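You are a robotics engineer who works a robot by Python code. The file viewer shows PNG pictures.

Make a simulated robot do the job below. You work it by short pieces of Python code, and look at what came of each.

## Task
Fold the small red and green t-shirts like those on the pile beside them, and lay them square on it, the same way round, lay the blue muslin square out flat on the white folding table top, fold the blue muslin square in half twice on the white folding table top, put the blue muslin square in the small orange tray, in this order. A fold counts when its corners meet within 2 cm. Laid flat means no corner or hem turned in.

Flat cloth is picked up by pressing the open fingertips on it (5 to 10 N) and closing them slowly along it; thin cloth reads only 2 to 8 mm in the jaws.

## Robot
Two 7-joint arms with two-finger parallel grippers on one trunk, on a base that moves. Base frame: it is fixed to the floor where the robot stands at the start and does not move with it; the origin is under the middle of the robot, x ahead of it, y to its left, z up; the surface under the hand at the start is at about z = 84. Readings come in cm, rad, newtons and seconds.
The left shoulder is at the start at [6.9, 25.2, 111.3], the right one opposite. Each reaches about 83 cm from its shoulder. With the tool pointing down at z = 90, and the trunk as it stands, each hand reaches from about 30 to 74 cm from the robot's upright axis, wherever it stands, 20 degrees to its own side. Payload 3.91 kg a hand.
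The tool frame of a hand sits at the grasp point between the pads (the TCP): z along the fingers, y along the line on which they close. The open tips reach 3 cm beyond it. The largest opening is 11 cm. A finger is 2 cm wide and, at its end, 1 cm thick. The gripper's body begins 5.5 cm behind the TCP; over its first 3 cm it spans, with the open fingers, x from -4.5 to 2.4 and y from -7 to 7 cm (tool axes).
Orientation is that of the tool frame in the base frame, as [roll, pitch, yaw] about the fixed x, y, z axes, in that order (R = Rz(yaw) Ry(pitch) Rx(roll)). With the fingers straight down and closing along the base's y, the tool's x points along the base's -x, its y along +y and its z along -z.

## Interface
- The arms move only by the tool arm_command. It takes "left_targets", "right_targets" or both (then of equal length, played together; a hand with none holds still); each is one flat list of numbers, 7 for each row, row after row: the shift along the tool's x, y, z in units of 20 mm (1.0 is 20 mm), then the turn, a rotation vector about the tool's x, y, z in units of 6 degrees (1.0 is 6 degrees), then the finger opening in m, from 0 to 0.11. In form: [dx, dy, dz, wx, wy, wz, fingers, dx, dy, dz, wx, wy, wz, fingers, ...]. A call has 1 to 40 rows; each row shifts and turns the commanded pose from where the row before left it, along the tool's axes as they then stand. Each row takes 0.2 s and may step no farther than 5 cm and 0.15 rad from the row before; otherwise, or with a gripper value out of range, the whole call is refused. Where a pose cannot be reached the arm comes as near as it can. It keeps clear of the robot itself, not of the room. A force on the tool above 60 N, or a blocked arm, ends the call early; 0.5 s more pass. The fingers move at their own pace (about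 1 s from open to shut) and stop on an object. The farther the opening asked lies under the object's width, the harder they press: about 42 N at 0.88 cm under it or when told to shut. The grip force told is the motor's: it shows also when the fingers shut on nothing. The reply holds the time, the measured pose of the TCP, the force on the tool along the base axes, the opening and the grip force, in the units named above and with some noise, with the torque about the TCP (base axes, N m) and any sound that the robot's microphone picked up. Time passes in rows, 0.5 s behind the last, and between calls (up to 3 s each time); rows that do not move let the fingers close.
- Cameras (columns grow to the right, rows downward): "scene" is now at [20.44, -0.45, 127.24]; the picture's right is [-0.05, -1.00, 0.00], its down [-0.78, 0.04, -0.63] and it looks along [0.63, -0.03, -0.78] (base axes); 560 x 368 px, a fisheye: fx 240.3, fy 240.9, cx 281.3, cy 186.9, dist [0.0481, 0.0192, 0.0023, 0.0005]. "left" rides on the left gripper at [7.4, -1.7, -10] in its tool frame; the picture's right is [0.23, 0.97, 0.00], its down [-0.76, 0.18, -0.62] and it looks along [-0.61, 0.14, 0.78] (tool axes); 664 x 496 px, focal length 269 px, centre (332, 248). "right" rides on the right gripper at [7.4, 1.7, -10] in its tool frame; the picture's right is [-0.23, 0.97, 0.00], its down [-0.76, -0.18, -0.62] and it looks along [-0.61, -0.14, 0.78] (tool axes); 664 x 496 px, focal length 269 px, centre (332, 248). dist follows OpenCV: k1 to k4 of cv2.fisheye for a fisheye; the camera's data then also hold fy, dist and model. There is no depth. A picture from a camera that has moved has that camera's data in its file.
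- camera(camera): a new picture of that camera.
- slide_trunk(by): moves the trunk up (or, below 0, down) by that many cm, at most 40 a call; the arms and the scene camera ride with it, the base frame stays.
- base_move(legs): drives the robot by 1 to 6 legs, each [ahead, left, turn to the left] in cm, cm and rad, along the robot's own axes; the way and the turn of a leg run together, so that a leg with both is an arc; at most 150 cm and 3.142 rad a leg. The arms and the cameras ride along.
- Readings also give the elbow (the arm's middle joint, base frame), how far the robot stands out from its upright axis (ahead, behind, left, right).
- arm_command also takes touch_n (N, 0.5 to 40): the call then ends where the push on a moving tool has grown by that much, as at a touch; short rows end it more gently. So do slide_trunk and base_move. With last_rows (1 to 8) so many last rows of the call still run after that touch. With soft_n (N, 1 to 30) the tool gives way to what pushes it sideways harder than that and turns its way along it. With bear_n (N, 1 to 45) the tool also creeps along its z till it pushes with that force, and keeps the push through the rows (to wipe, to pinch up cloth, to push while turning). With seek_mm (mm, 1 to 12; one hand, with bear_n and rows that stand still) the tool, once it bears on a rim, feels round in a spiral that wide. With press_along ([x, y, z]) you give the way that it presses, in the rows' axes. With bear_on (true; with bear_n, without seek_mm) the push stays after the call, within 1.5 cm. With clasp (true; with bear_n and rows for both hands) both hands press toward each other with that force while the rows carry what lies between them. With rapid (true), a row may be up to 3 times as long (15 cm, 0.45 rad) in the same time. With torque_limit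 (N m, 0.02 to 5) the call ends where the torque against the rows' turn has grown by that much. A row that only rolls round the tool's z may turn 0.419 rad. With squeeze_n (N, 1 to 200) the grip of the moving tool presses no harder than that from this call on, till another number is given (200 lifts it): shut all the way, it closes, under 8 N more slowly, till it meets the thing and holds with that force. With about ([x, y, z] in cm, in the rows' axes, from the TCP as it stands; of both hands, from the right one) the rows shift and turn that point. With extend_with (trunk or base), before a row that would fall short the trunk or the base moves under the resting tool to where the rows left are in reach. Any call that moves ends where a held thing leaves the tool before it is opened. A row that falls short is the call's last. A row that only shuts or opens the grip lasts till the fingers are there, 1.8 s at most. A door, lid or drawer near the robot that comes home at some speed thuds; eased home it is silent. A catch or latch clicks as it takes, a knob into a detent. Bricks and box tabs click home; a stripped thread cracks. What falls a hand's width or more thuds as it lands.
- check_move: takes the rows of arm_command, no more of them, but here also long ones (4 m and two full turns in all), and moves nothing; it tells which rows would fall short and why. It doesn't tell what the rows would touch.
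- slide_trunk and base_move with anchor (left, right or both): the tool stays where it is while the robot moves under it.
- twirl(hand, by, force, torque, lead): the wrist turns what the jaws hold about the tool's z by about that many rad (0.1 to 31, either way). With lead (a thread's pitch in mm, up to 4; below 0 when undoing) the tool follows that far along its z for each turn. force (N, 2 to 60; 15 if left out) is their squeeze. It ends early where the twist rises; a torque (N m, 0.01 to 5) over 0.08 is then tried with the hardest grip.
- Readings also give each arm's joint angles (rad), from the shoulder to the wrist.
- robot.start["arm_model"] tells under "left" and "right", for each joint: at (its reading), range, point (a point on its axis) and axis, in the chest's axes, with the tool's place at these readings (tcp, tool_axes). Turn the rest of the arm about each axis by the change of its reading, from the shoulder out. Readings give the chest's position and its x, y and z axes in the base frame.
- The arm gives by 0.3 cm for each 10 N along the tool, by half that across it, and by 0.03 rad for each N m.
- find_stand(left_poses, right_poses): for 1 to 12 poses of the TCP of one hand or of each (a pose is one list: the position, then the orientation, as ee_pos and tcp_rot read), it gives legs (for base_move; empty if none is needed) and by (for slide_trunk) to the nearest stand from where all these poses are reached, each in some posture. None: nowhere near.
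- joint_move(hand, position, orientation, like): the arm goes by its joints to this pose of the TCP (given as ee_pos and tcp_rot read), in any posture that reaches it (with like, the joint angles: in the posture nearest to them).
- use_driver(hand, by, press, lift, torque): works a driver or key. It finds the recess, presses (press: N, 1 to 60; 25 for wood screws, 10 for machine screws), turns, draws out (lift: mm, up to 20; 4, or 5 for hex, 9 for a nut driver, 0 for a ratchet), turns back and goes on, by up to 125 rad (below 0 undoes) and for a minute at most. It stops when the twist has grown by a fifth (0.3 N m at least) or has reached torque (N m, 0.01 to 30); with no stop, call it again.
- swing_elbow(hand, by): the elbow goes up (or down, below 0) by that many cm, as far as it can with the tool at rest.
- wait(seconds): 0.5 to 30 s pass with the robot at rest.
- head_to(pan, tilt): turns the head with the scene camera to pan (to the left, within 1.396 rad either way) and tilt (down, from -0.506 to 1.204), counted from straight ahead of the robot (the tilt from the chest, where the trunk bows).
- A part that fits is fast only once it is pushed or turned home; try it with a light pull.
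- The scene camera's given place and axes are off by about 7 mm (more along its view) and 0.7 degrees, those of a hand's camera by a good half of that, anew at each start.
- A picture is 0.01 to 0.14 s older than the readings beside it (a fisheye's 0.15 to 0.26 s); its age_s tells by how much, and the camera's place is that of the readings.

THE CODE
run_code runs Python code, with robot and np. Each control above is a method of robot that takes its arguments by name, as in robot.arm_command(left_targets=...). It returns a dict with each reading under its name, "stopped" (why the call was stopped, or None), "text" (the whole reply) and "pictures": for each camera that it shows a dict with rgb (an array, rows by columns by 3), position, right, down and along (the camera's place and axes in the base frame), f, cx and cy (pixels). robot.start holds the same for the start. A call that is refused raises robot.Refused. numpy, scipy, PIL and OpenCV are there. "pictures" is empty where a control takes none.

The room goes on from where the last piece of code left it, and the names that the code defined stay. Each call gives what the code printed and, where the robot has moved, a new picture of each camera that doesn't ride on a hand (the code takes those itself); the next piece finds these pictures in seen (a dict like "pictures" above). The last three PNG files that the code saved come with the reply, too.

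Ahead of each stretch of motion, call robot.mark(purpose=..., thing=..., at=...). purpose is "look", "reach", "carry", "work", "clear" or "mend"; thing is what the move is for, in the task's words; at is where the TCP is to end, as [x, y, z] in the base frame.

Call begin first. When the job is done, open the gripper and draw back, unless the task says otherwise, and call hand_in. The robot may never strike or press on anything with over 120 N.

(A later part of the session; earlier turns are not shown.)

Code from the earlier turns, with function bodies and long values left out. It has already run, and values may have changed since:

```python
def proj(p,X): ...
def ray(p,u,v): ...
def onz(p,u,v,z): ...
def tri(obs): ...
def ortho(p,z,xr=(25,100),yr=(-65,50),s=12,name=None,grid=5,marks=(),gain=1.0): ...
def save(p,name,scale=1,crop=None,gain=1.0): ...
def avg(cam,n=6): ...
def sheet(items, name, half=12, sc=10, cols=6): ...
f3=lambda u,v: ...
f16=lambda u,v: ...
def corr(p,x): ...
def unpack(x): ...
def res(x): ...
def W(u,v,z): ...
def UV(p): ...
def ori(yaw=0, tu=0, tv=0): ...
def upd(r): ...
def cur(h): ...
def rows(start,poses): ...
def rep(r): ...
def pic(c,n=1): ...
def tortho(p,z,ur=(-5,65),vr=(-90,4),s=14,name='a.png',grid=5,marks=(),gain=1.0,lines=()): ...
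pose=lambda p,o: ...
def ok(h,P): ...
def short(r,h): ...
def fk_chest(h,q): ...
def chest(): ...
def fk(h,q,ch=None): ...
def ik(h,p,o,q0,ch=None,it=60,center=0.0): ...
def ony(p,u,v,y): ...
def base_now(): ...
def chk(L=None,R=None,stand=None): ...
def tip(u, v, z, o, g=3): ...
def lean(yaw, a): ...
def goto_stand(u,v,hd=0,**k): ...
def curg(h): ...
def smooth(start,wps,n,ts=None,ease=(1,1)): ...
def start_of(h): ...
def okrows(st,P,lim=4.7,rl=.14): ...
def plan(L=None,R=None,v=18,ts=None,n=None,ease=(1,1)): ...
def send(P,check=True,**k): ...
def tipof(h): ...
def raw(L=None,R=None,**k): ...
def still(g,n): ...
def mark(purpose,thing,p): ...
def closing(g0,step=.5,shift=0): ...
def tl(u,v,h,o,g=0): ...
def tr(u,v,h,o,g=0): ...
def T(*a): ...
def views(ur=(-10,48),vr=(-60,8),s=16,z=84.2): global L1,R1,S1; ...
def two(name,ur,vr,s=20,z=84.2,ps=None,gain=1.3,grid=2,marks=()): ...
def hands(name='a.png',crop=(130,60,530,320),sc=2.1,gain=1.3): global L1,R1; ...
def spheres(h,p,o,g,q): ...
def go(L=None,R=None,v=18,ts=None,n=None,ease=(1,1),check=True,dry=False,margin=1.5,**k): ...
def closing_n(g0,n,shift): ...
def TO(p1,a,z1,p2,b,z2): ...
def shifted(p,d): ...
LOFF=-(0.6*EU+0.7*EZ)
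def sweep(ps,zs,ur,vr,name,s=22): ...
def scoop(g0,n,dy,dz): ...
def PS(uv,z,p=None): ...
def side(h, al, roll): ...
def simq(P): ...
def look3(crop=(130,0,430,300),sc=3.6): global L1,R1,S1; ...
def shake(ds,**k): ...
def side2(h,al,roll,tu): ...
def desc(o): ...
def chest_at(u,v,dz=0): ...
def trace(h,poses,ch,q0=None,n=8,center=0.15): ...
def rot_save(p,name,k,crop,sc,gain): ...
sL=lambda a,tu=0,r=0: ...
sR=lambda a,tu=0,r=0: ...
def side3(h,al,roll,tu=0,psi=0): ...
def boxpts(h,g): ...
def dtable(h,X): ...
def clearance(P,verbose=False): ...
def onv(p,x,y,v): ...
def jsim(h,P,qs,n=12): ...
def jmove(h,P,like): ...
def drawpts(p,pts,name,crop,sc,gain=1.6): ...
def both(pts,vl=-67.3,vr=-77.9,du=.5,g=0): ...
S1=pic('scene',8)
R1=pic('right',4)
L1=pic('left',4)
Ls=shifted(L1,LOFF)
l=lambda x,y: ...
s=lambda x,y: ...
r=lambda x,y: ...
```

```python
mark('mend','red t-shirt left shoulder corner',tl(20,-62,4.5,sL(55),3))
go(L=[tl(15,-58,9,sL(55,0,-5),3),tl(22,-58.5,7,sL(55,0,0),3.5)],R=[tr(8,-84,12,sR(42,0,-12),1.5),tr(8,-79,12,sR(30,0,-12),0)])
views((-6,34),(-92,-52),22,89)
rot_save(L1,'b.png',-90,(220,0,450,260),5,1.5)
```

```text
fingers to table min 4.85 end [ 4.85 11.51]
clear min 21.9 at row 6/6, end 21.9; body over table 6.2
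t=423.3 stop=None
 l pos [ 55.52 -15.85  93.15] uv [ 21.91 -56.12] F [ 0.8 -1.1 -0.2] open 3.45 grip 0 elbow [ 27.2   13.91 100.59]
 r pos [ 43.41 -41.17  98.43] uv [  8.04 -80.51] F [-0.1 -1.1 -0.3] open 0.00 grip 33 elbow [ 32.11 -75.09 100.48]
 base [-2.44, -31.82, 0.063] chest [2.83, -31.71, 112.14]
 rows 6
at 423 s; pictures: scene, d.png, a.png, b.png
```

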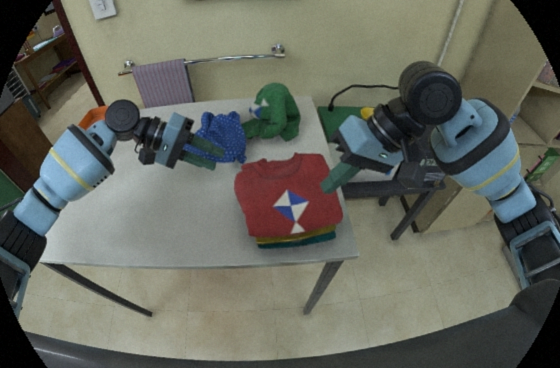

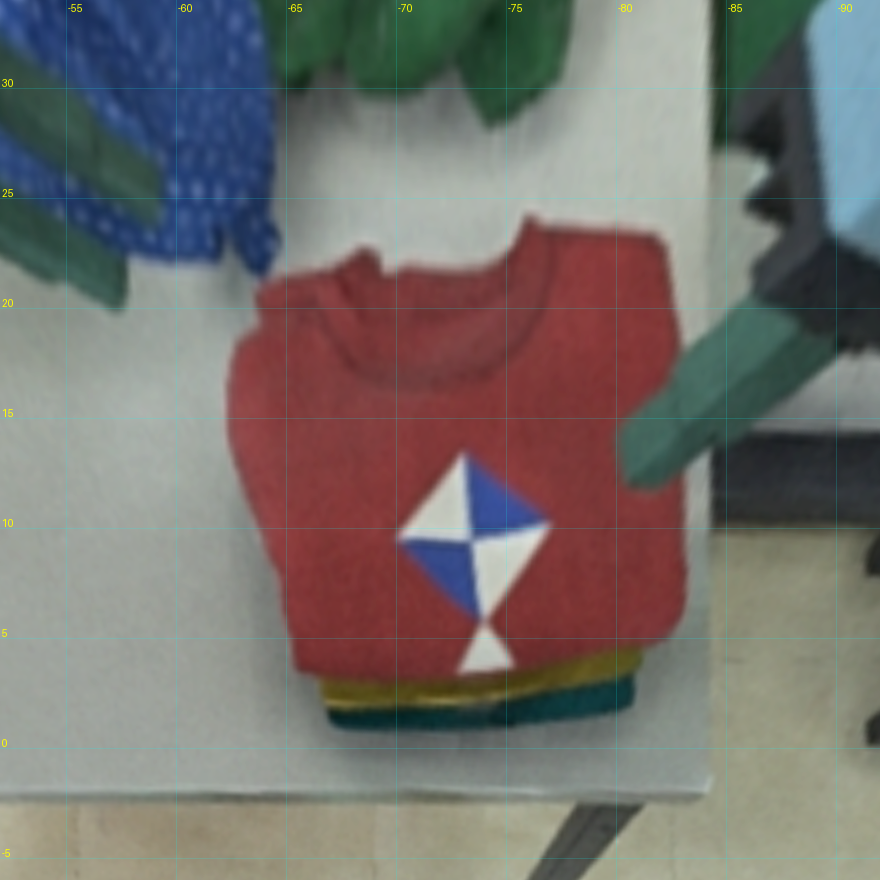

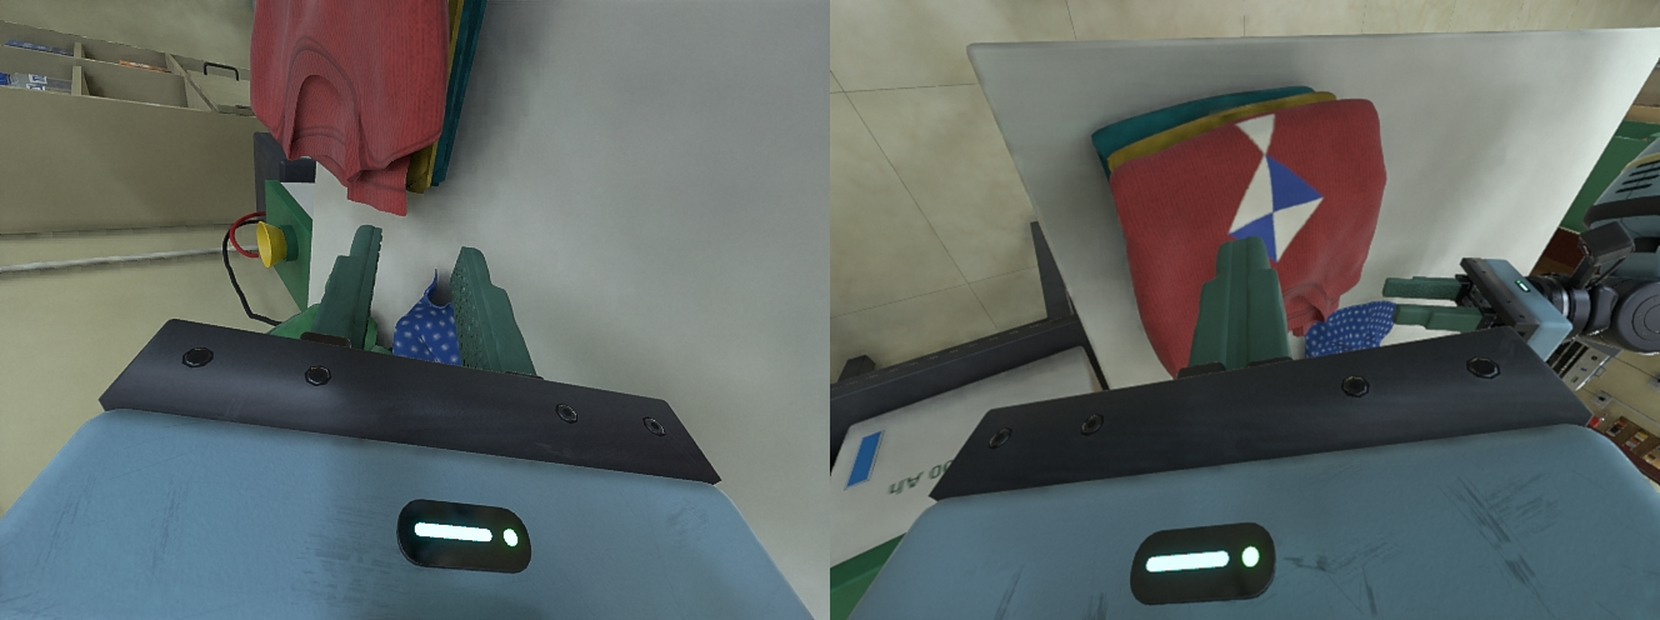

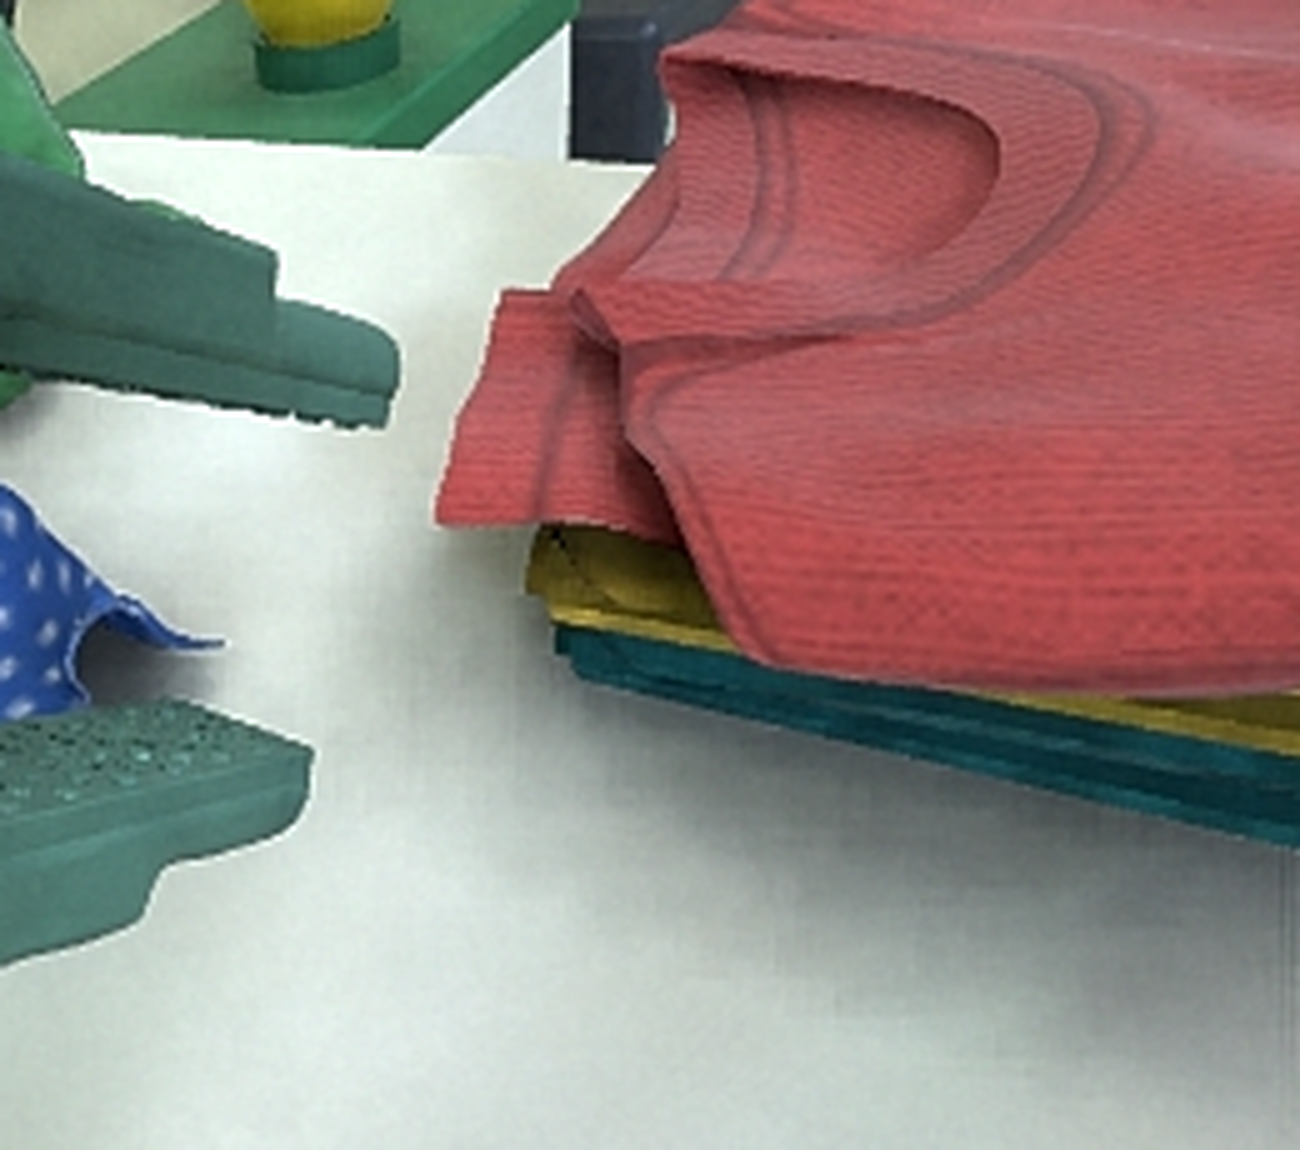

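```python
oo=sL(60)
go(L=[tl(18.5,-59.5,5.2,oo,4.6),tl(17.4,-61.5,4.6,oo,5),tl(17.2,-64.3,4.4,oo,5)],R=[tr(8,-77,9,sR(28,0,-12),0),tr(8,-76,6.6,sR(28,0,-12),0),tr(8,-76,5.6,sR(28,0,-12),0)],ts=[1,2,3],n=8)
raw(L=[[0,0,0,0,0,0,g/100] for g in(3.5,2,1,0,0)])
views((-6,34),(-92,-52),22,89)
```

```text
fingers to table min 1.47 end [1.47 5.14]
clear min 11.8 at row 8/8, end 11.8; body over table 2.7
t=425.3 stop=None
 l pos [ 51.28 -21.79  90.42] uv [ 17.26 -61.74] F [ 1.  -0.9 -0.3] open 4.95 grip 0 elbow [25.9  13.48 97.38]
 r pos [ 43.09 -38.03  92.  ] uv [  7.94 -77.36] F [-0.2 -1.   0.2] open 0.00 grip 33 elbow [ 32.   -73.31  97.7 ]
 base [-2.44, -31.82, 0.063] chest [2.84, -31.72, 112.16]
 rows 8
t=427.3 stop=None
 l pos [ 51.27 -21.77  90.65] uv [ 17.25 -61.72] F [ 1.  -1.7  3.4] open 0.40 grip 42 elbow [25.9  13.48 97.38]
 r pos [ 43.07 -38.04  92.01] uv [  7.92 -77.37] F [-0.3 -1.   0.2] open 0.00 grip 32 elbow [ 32.   -73.31  97.7 ]
 base [-2.44, -31.82, 0.063] chest [2.81, -31.72, 112.16]
 tips [ 17.25 -64.33  89.16] [  7.92 -75.95  89.37]
at 428 s; pictures: scene, d.png, a.png
```

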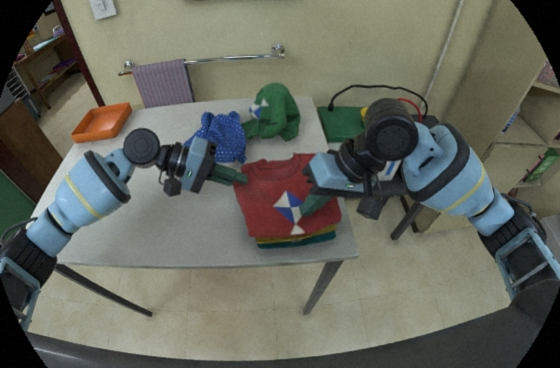

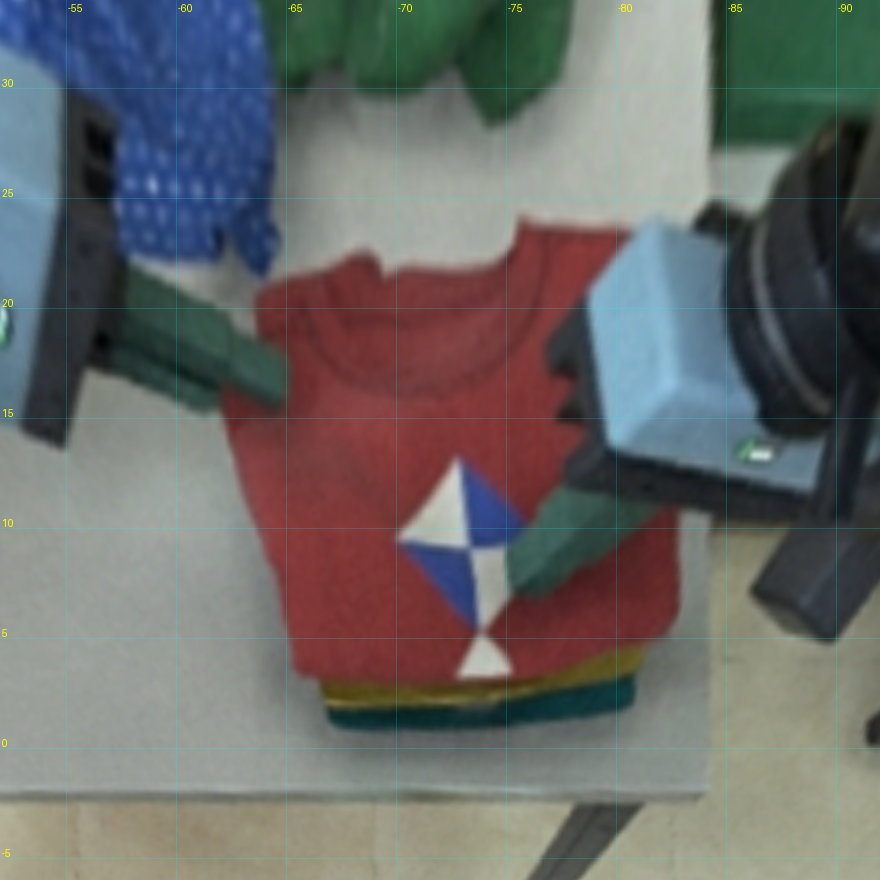

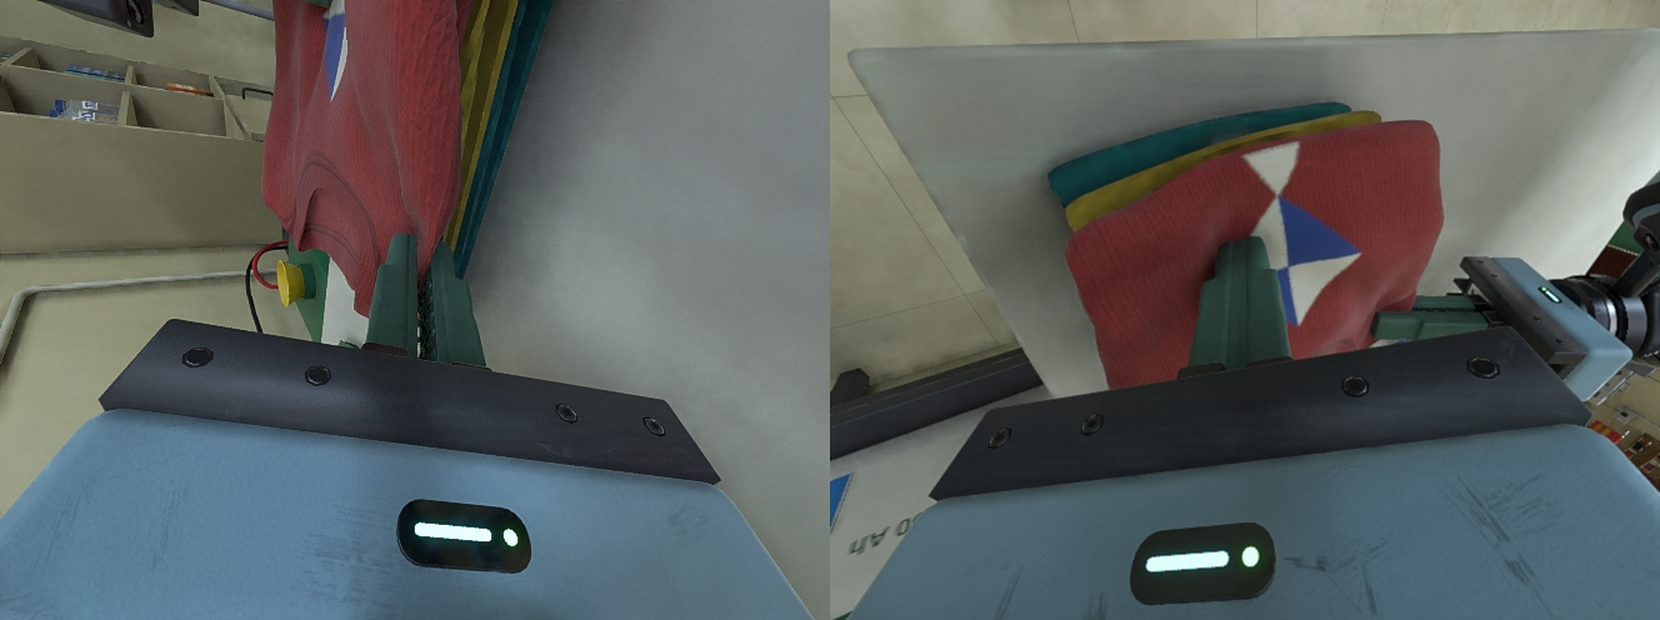

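```python
go(L=[tl(17.3,-64.4,6.2,oo,0),tl(18.8,-65.4,7,oo,0),tl(19.9,-66.3,6.0,oo,0)],R=[tr(7.9,-76,5.0,sR(28,0,-12),0)]*3,ts=[1,2,3],n=7)
views((-6,34),(-92,-52),22,89)
```

```text
fingers to table min 4.27 end [5.23 4.54]
clear min 12.7 at row 1/7, end 13.3; body over table 3.3
t=429.3 stop=None
 l pos [ 54.06 -23.51  91.75] uv [ 19.91 -63.65] F [ 0.1 -1.2  0. ] open 0.40 grip 42 elbow [28.32 11.19 98.4 ]
 r pos [ 43.07 -38.07  91.53] uv [  7.92 -77.4 ] F [ 0.3 -0.7  1.3] open 0.00 grip 32 elbow [ 31.89 -73.29  97.6 ]
 base [-2.44, -31.82, 0.063] chest [2.83, -31.71, 112.16]
 rows 7
at 429 s; pictures: scene, d.png, a.png
```

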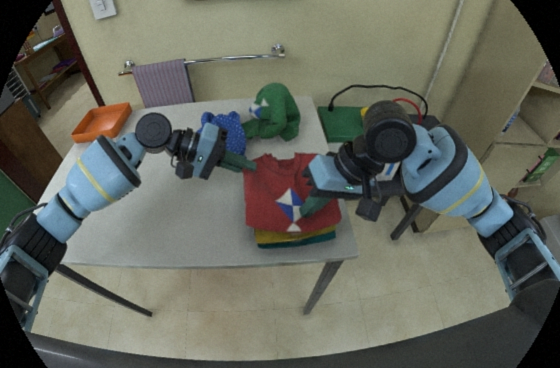

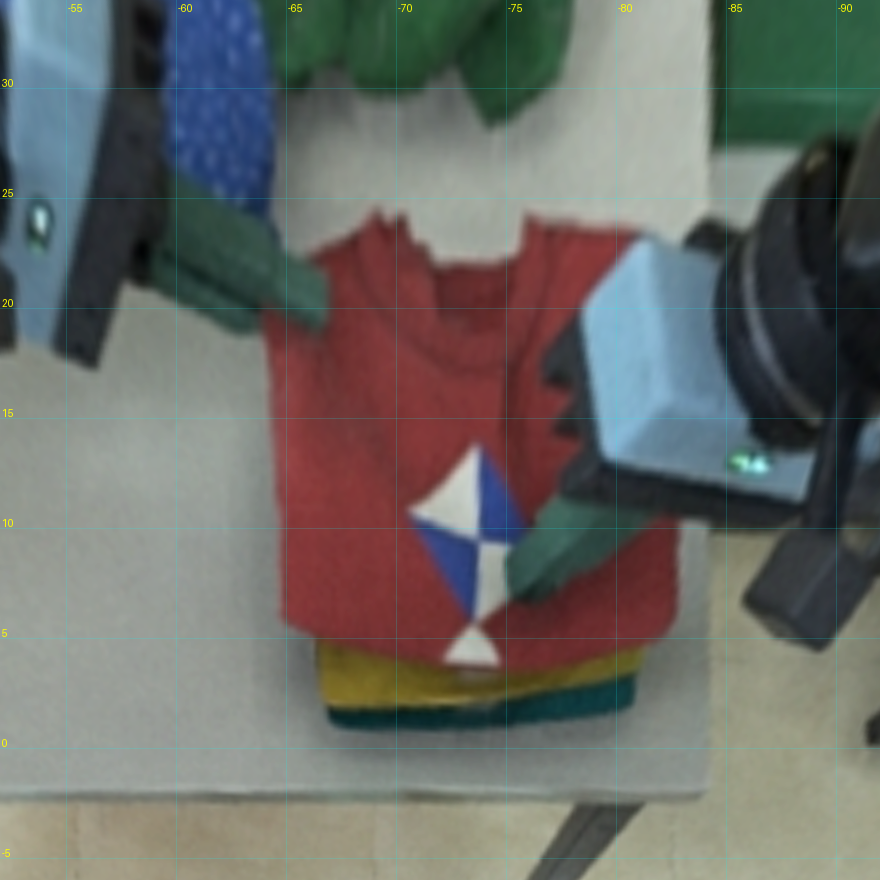

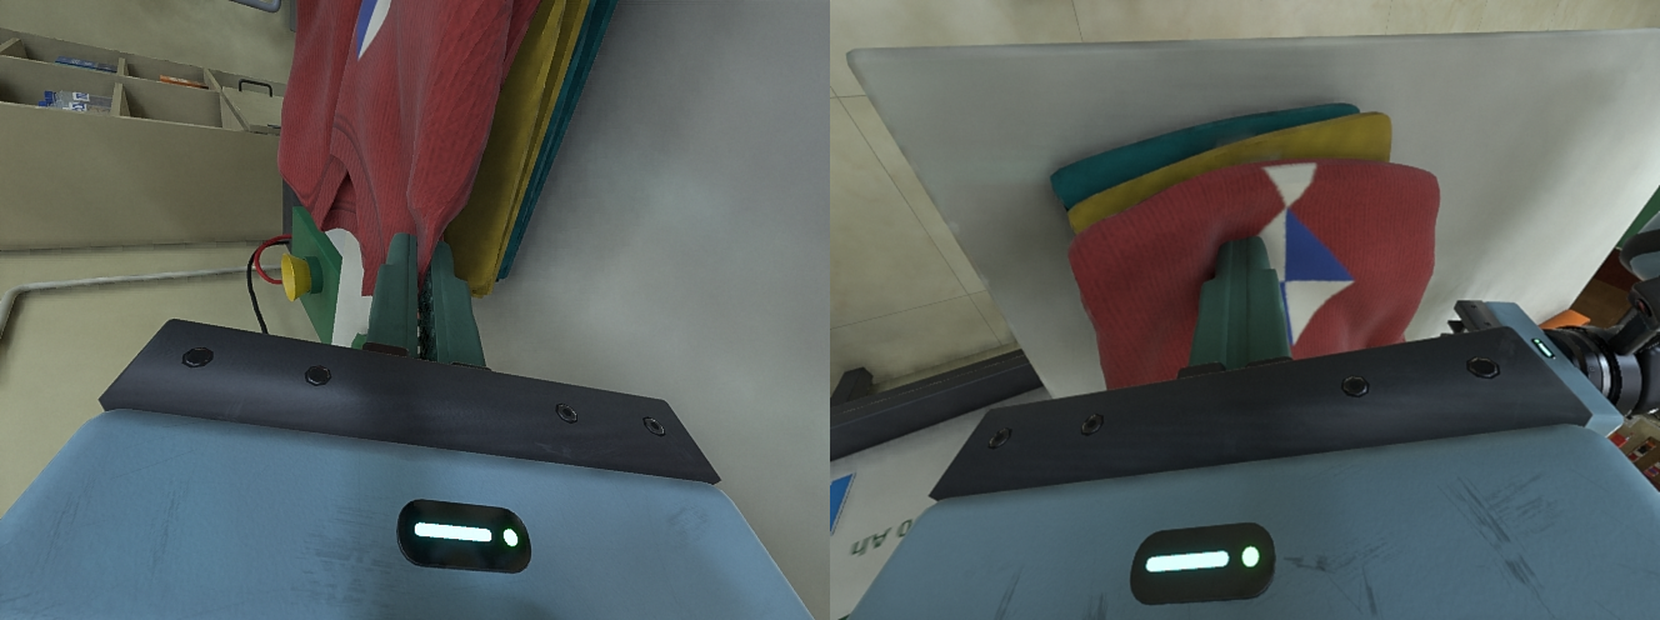

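```python
go(L=[tl(20.9,-65.6,6.6,oo,0),tl(21.2,-65.2,5.8,oo,0),tl(21.2,-65.2,6.3,oo,2.2),tl(21,-62.5,6.8,oo,2.6),tl(15,-60,7,oo,3.5),tl(8.4,-61,5.6,sL(62),4.8)],ts=[.8,1.4,2.6,3.3,4.2,5.2],n=15)
views((-6,34),(-92,-52),22,89)
rot_save(L1,'b.png',-90,(220,60,450,300),5,1.5)
```

```text
fingers to table min 2.70 end [2.7]
clear min 12.1 at row 15/15, end 12.1; body over table 3.5
t=433.0 stop=None
 l pos [ 42.1  -18.98  91.5 ] uv [  8.3  -58.29] F [ 0.7 -1.  -0.6] open 4.88 grip 0 elbow [19.3  19.72 98.19]
 r pos [ 43.07 -38.07  91.51] uv [  7.92 -77.4 ] F [-0.2 -1.   1.1] open 0.00 grip 33 elbow [ 31.91 -73.3   97.5 ]
 base [-2.44, -31.82, 0.063] chest [2.86, -31.72, 112.04]
 rows 15
at 433 s; pictures: scene, d.png, a.png, b.png
```

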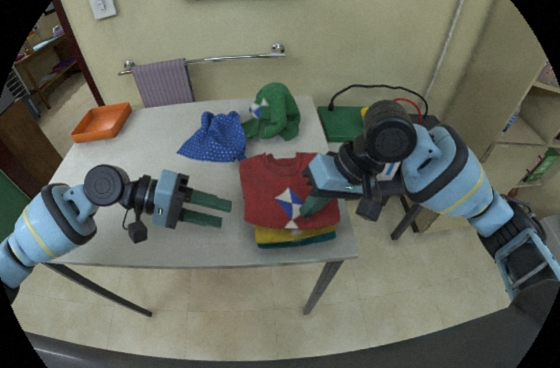

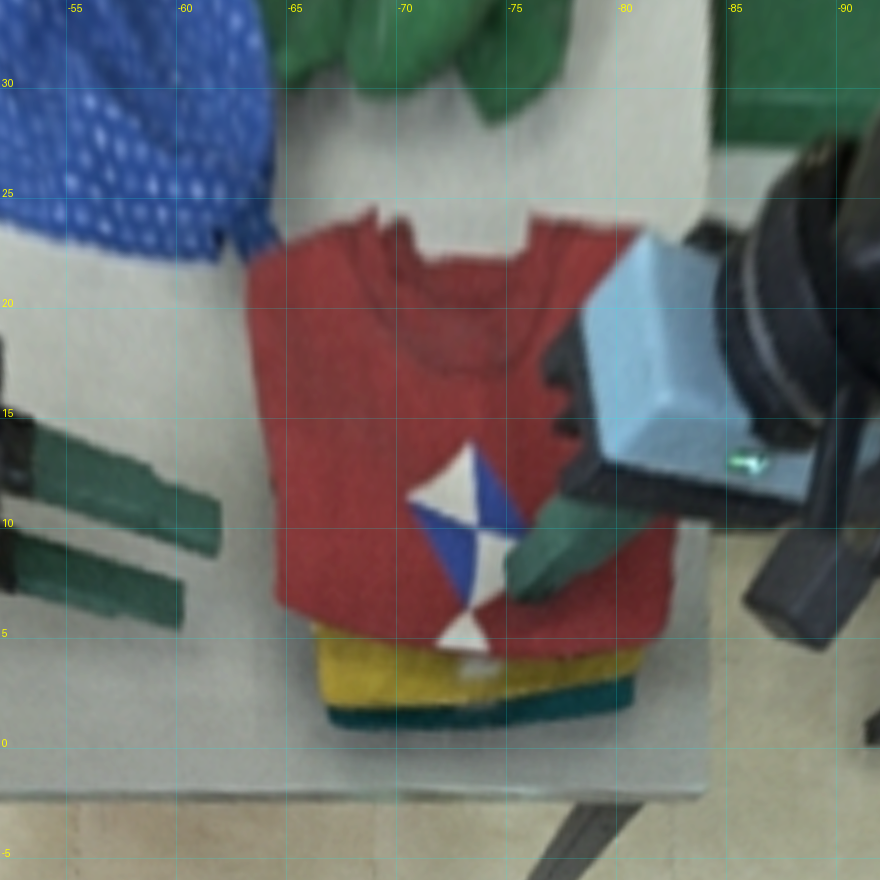

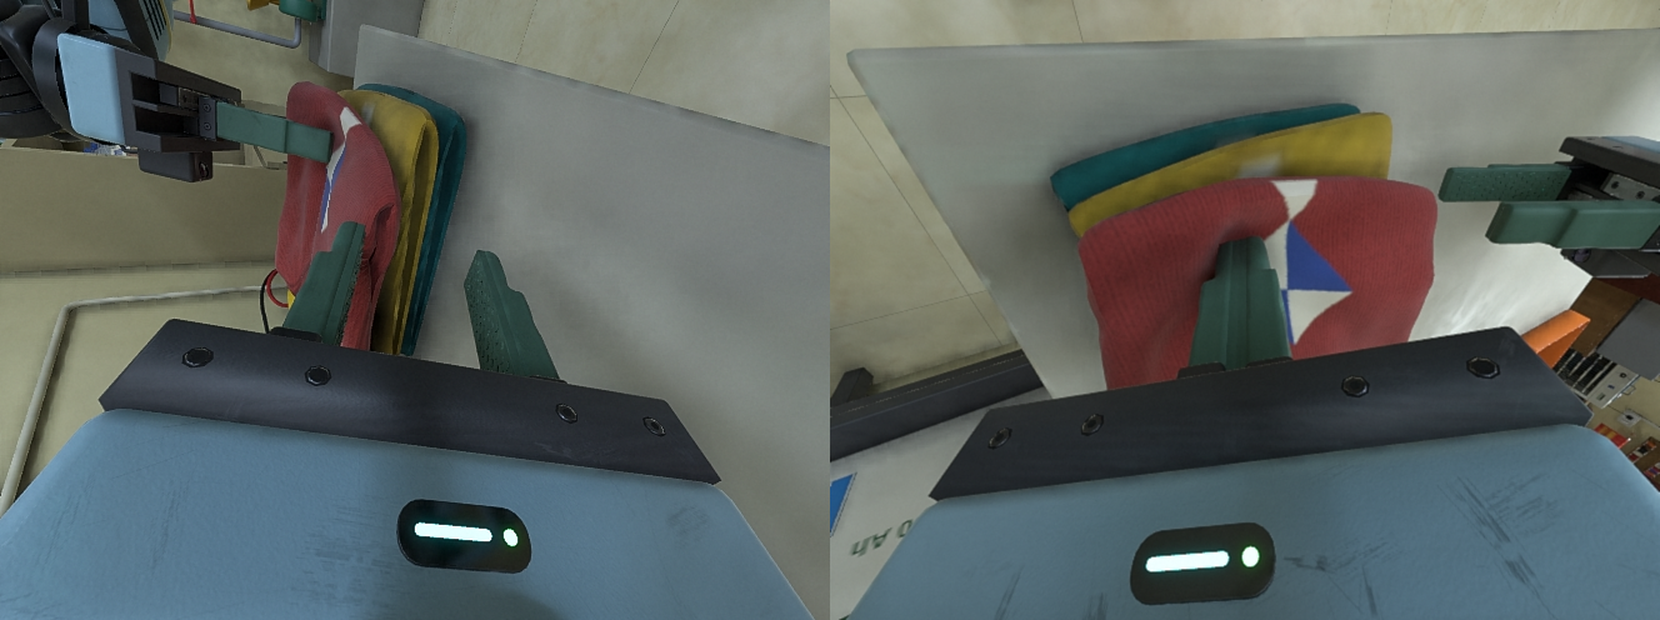

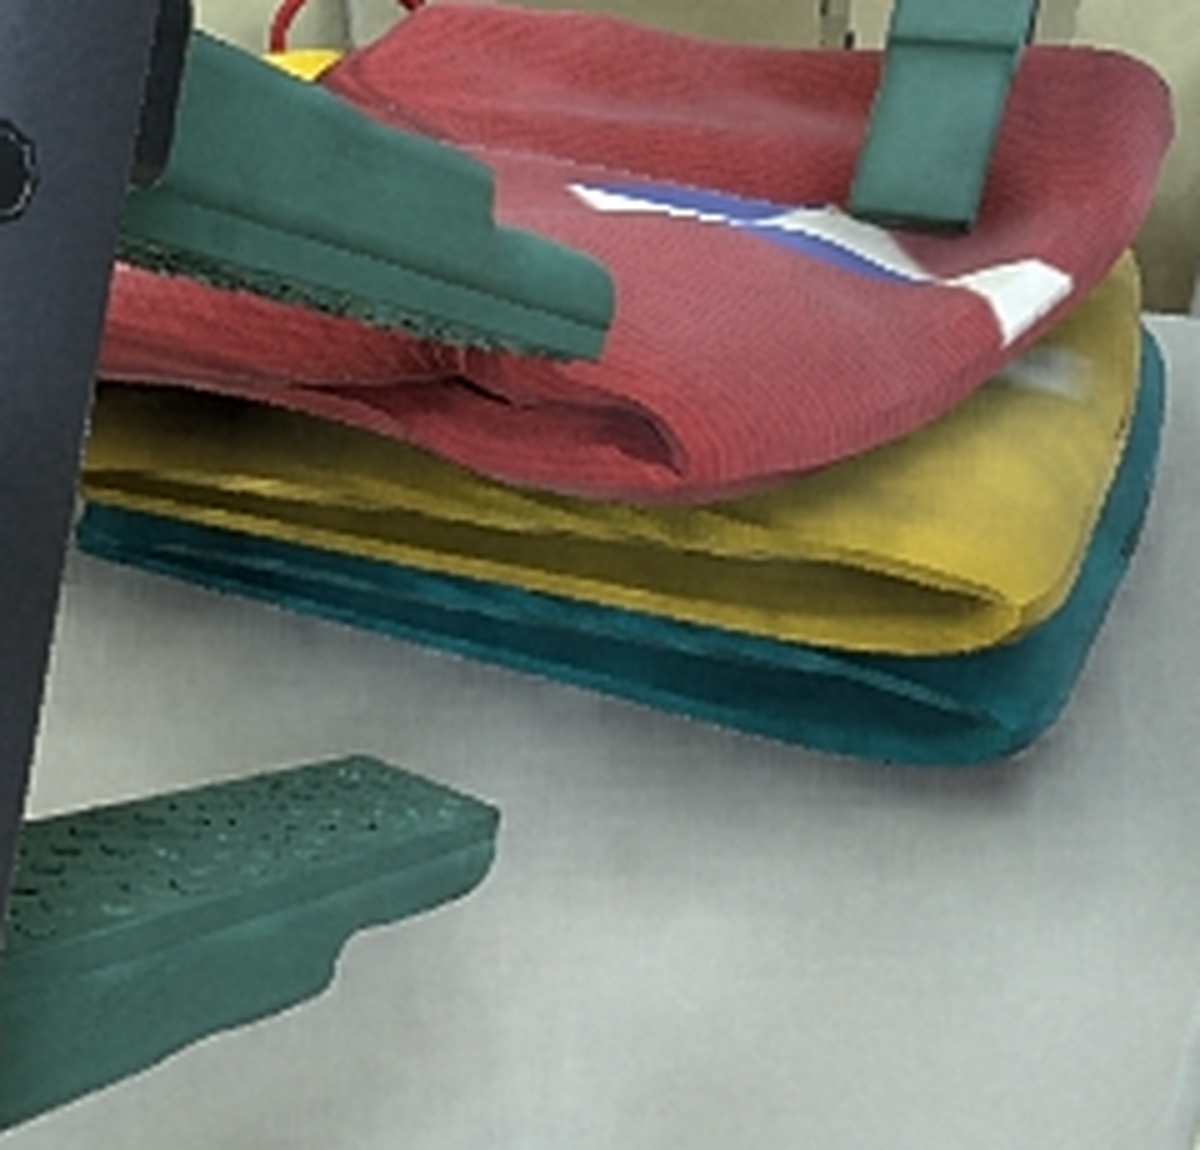

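```python
oo=sL(62)
mark('mend','red t-shirt fold corner',tl(5.6,-67.2,5.3,oo,0))
go(L=[tl(8.7,-64,5.1,oo,4.6),tl(8.7,-66.0,4.9,oo,4.4),tl(8.7,-66.1,5.1,oo,2.2),tl(8.7,-66.1,5.2,oo,0)],ts=[1,1.8,2.9,4],n=9)
go(L=[tl(7.2,-66.7,5.9,oo,0),tl(5.5,-67.2,5.4,oo,0)],n=5)
views((-6,34),(-92,-52),22,89)
```

```text
fingers to table min 2.17 end [4.42]
clear min 7.2 at row 4/9, end 7.8; body over table 2.8
t=440.5 stop=None
 l pos [ 42.9  -24.24  91.08] uv [  8.73 -63.59] F [ 0.9 -1.6  0.2] open 0.72 grip 13 elbow [22.68 16.69 97.3 ]
 r pos [ 43.07 -38.08  91.51] uv [  7.92 -77.41] F [-0.2 -1.4  0.9] open 0.00 grip 33 elbow [ 31.91 -73.31  97.59]
 base [-2.44, -31.82, 0.063] chest [2.84, -31.73, 112.11]
 rows 9
fingers to table min 4.62 end [4.62]
clear min 6.9 at row 5/5, end 6.9; body over table 3.3
t=441.8 stop=None
 l pos [ 39.82 -25.39  91.37] uv [  5.57 -64.52] F [ 1.4 -0.7  0. ] open 0.70 grip 12 elbow [22.11 17.21 97.42]
 r pos [ 43.07 -38.08  91.51] uv [  7.92 -77.41] F [-0.3 -1.5  0.9] open 0.00 grip 33 elbow [ 31.91 -73.31  97.59]
 base [-2.44, -31.82, 0.063] chest [2.84, -31.72, 112.11]
 rows 5
at 442 s; pictures: scene, d.png, a.png
```

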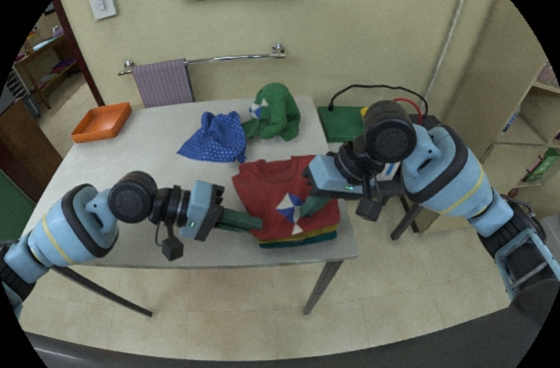

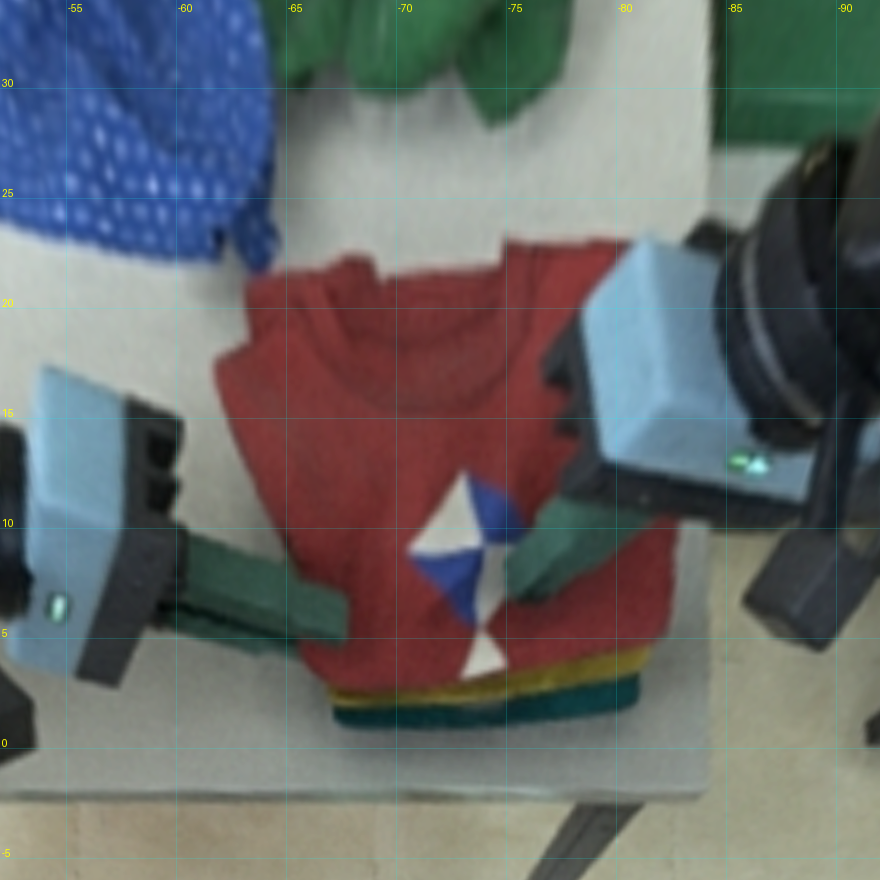

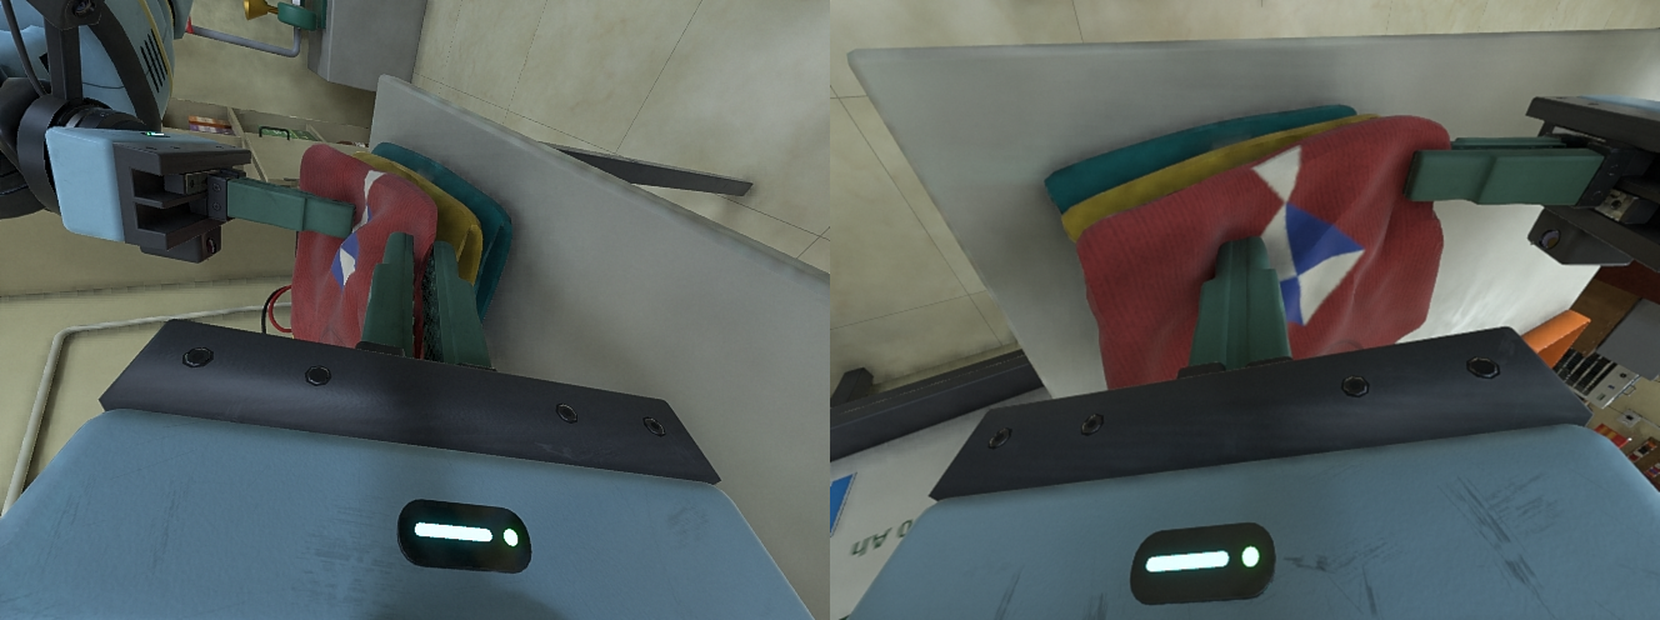

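```python
mark('mend','red t-shirt lower half, left edge',tl(9.5,-62,5,oo,2))
go(L=[tl(5.5,-67.2,6.0,oo,2.2),tl(5.7,-64.2,6.5,oo,2.6),tl(9,-61.5,5.8,side3('left',62,0,0,10),2.2)],ts=[1.3,2.1,3.1],n=10)
views((-6,34),(-92,-52),22,89)
rot_save(L1,'b.png',-90,(220,60,450,300),5,1.5)
```

```text
fingers to table min 4.05 end [4.05]
clear min 6.7 at row 4/10, end 12.0; body over table 3.4
t=444.4 stop=None
 l pos [ 42.35 -19.56  91.63] uv [  8.51 -58.88] F [ 0.9 -1.3 -0.6] open 2.38 grip 0 elbow [18.59 20.5  99.3 ]
 r pos [ 43.06 -38.07  91.5 ] uv [  7.91 -77.4 ] F [-0.4 -1.4  0.9] open 0.00 grip 32 elbow [ 31.91 -73.31  97.59]
 base [-2.44, -31.82, 0.063] chest [2.83, -31.75, 112.23]
 rows 10
at 444 s; pictures: scene, d.png, a.png, b.png
```

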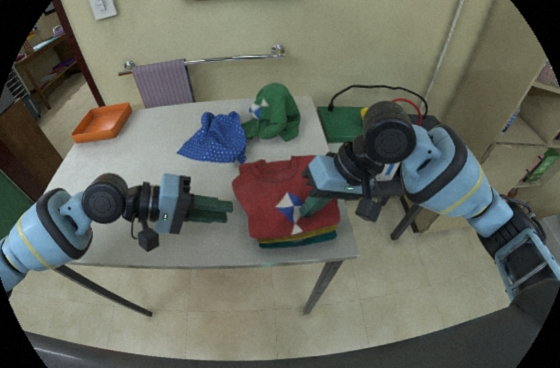

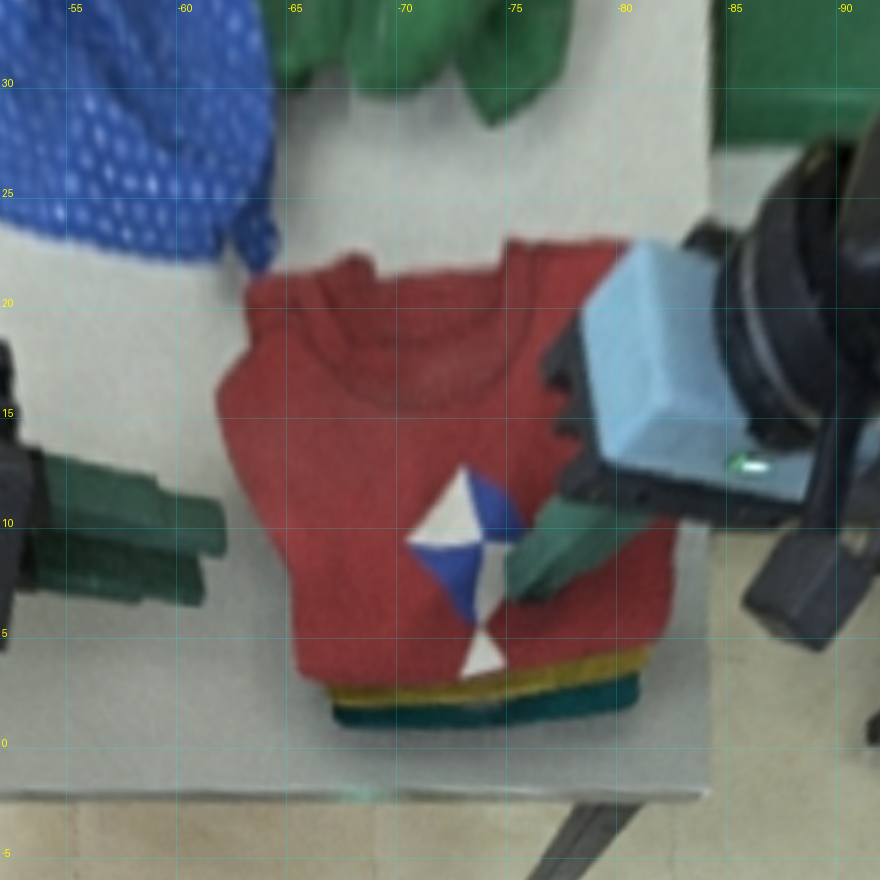

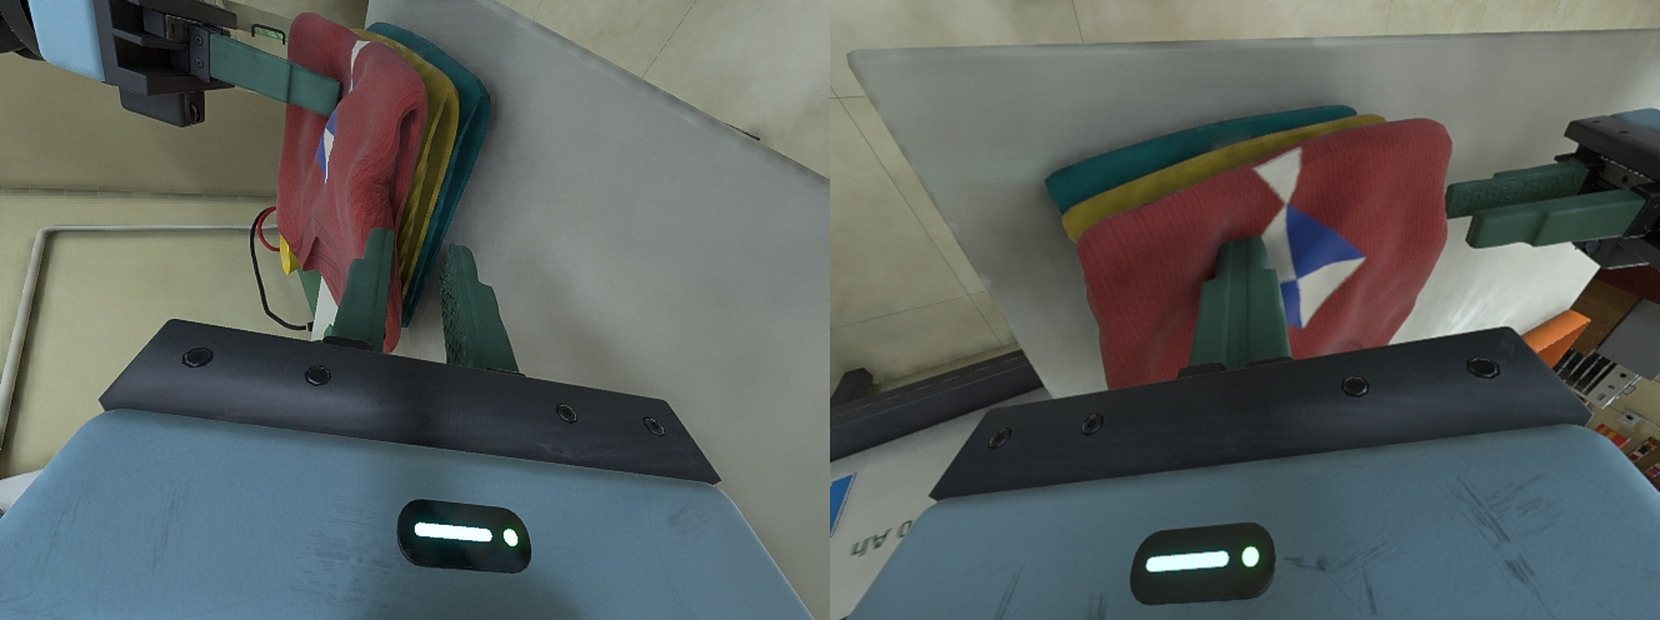

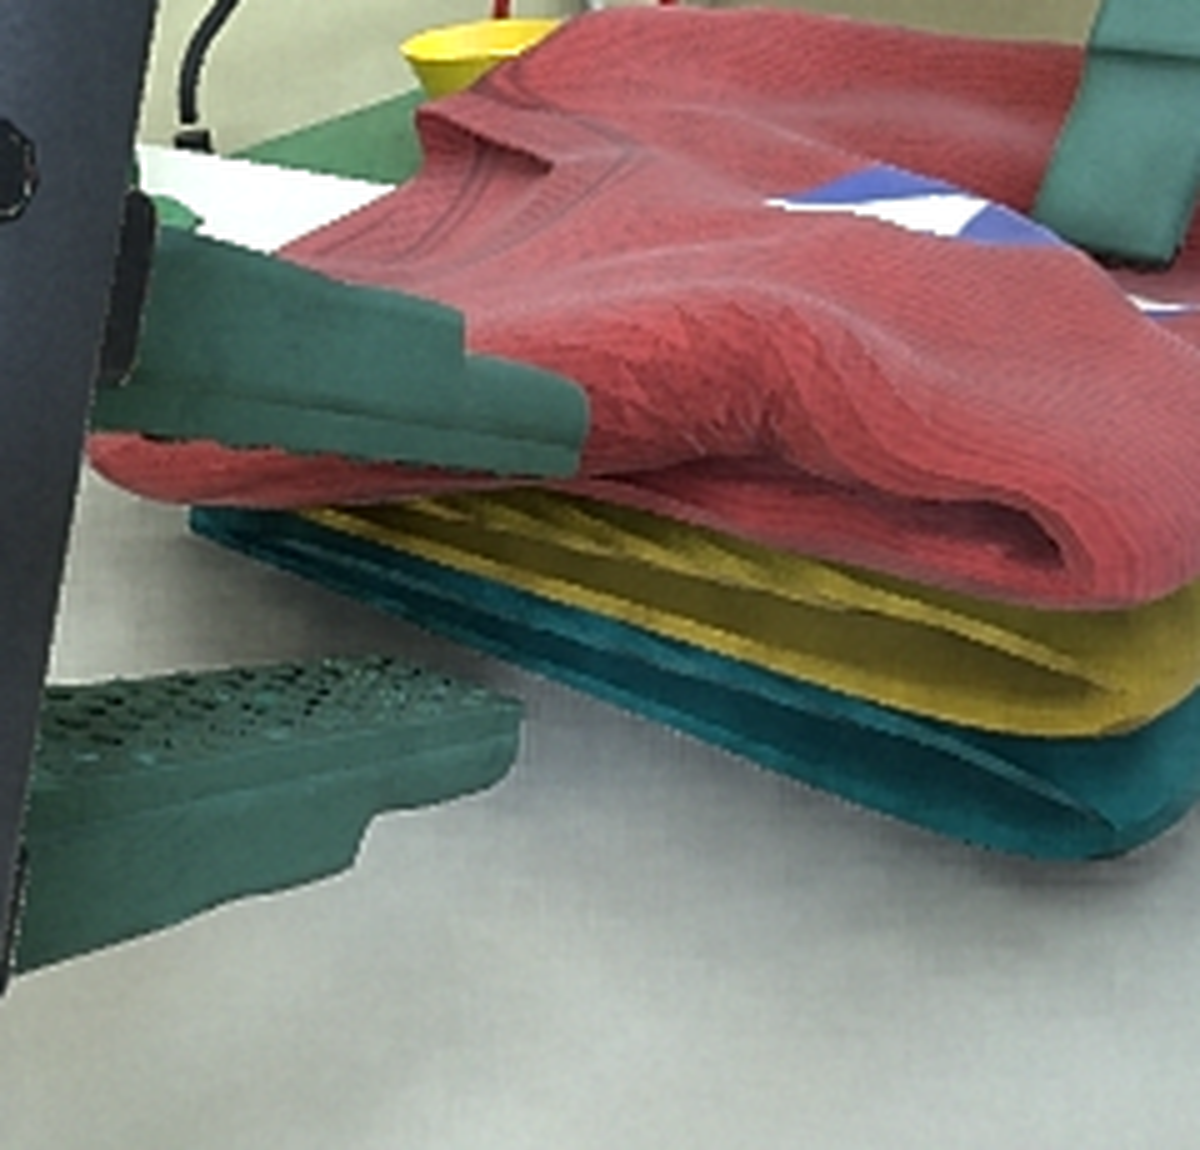

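```python
oP=ori(90,-12,0);oW=side3('left',62,0,0,10)
mark('mend','red t-shirt left shoulder',tr(16.2,-66,4.8,oP,2.6))
go(R=[tr(8.5,-76,9,sR(24,0,-20),0.6),tr(13,-70,10,ori(60,-6,8),2),tr(16.3,-66.1,8.4,oP,2.8),tr(16.2,-66,6.6,oP,2.8)],
   L=[tl(9,-60,5.8,oW,1.5),tl(9,-57.5,6,oW,.6),tl(9,-56.5,6,oW,0),tl(9,-56.5,6,oW,0)],ts=[1,2.2,3.2,3.7])
views((-6,34),(-92,-52),22,89)
```

```text
fingers to table min 3.99 end [5.22 6.2 ]
clear min 8.8 at row 19/19, end 8.8; body over table 3.6
t=448.7 stop=None
 l pos [ 42.04 -14.62  91.96] uv [  8.55 -53.93] F [ 0.7 -1.3 -0.5] open 0.00 grip 29 elbow [ 15.4   22.61 100.51]
 r pos [ 51.22 -26.11  93.3 ] uv [ 16.9  -66.05] F [-0.6 -1.  -0.1] open 2.70 grip 0 elbow [ 39.2  -52.01 108.1 ]
 base [-2.44, -31.82, 0.063] chest [2.85, -31.72, 112.1]
 rows 19
at 449 s; pictures: scene, d.png, a.png
```

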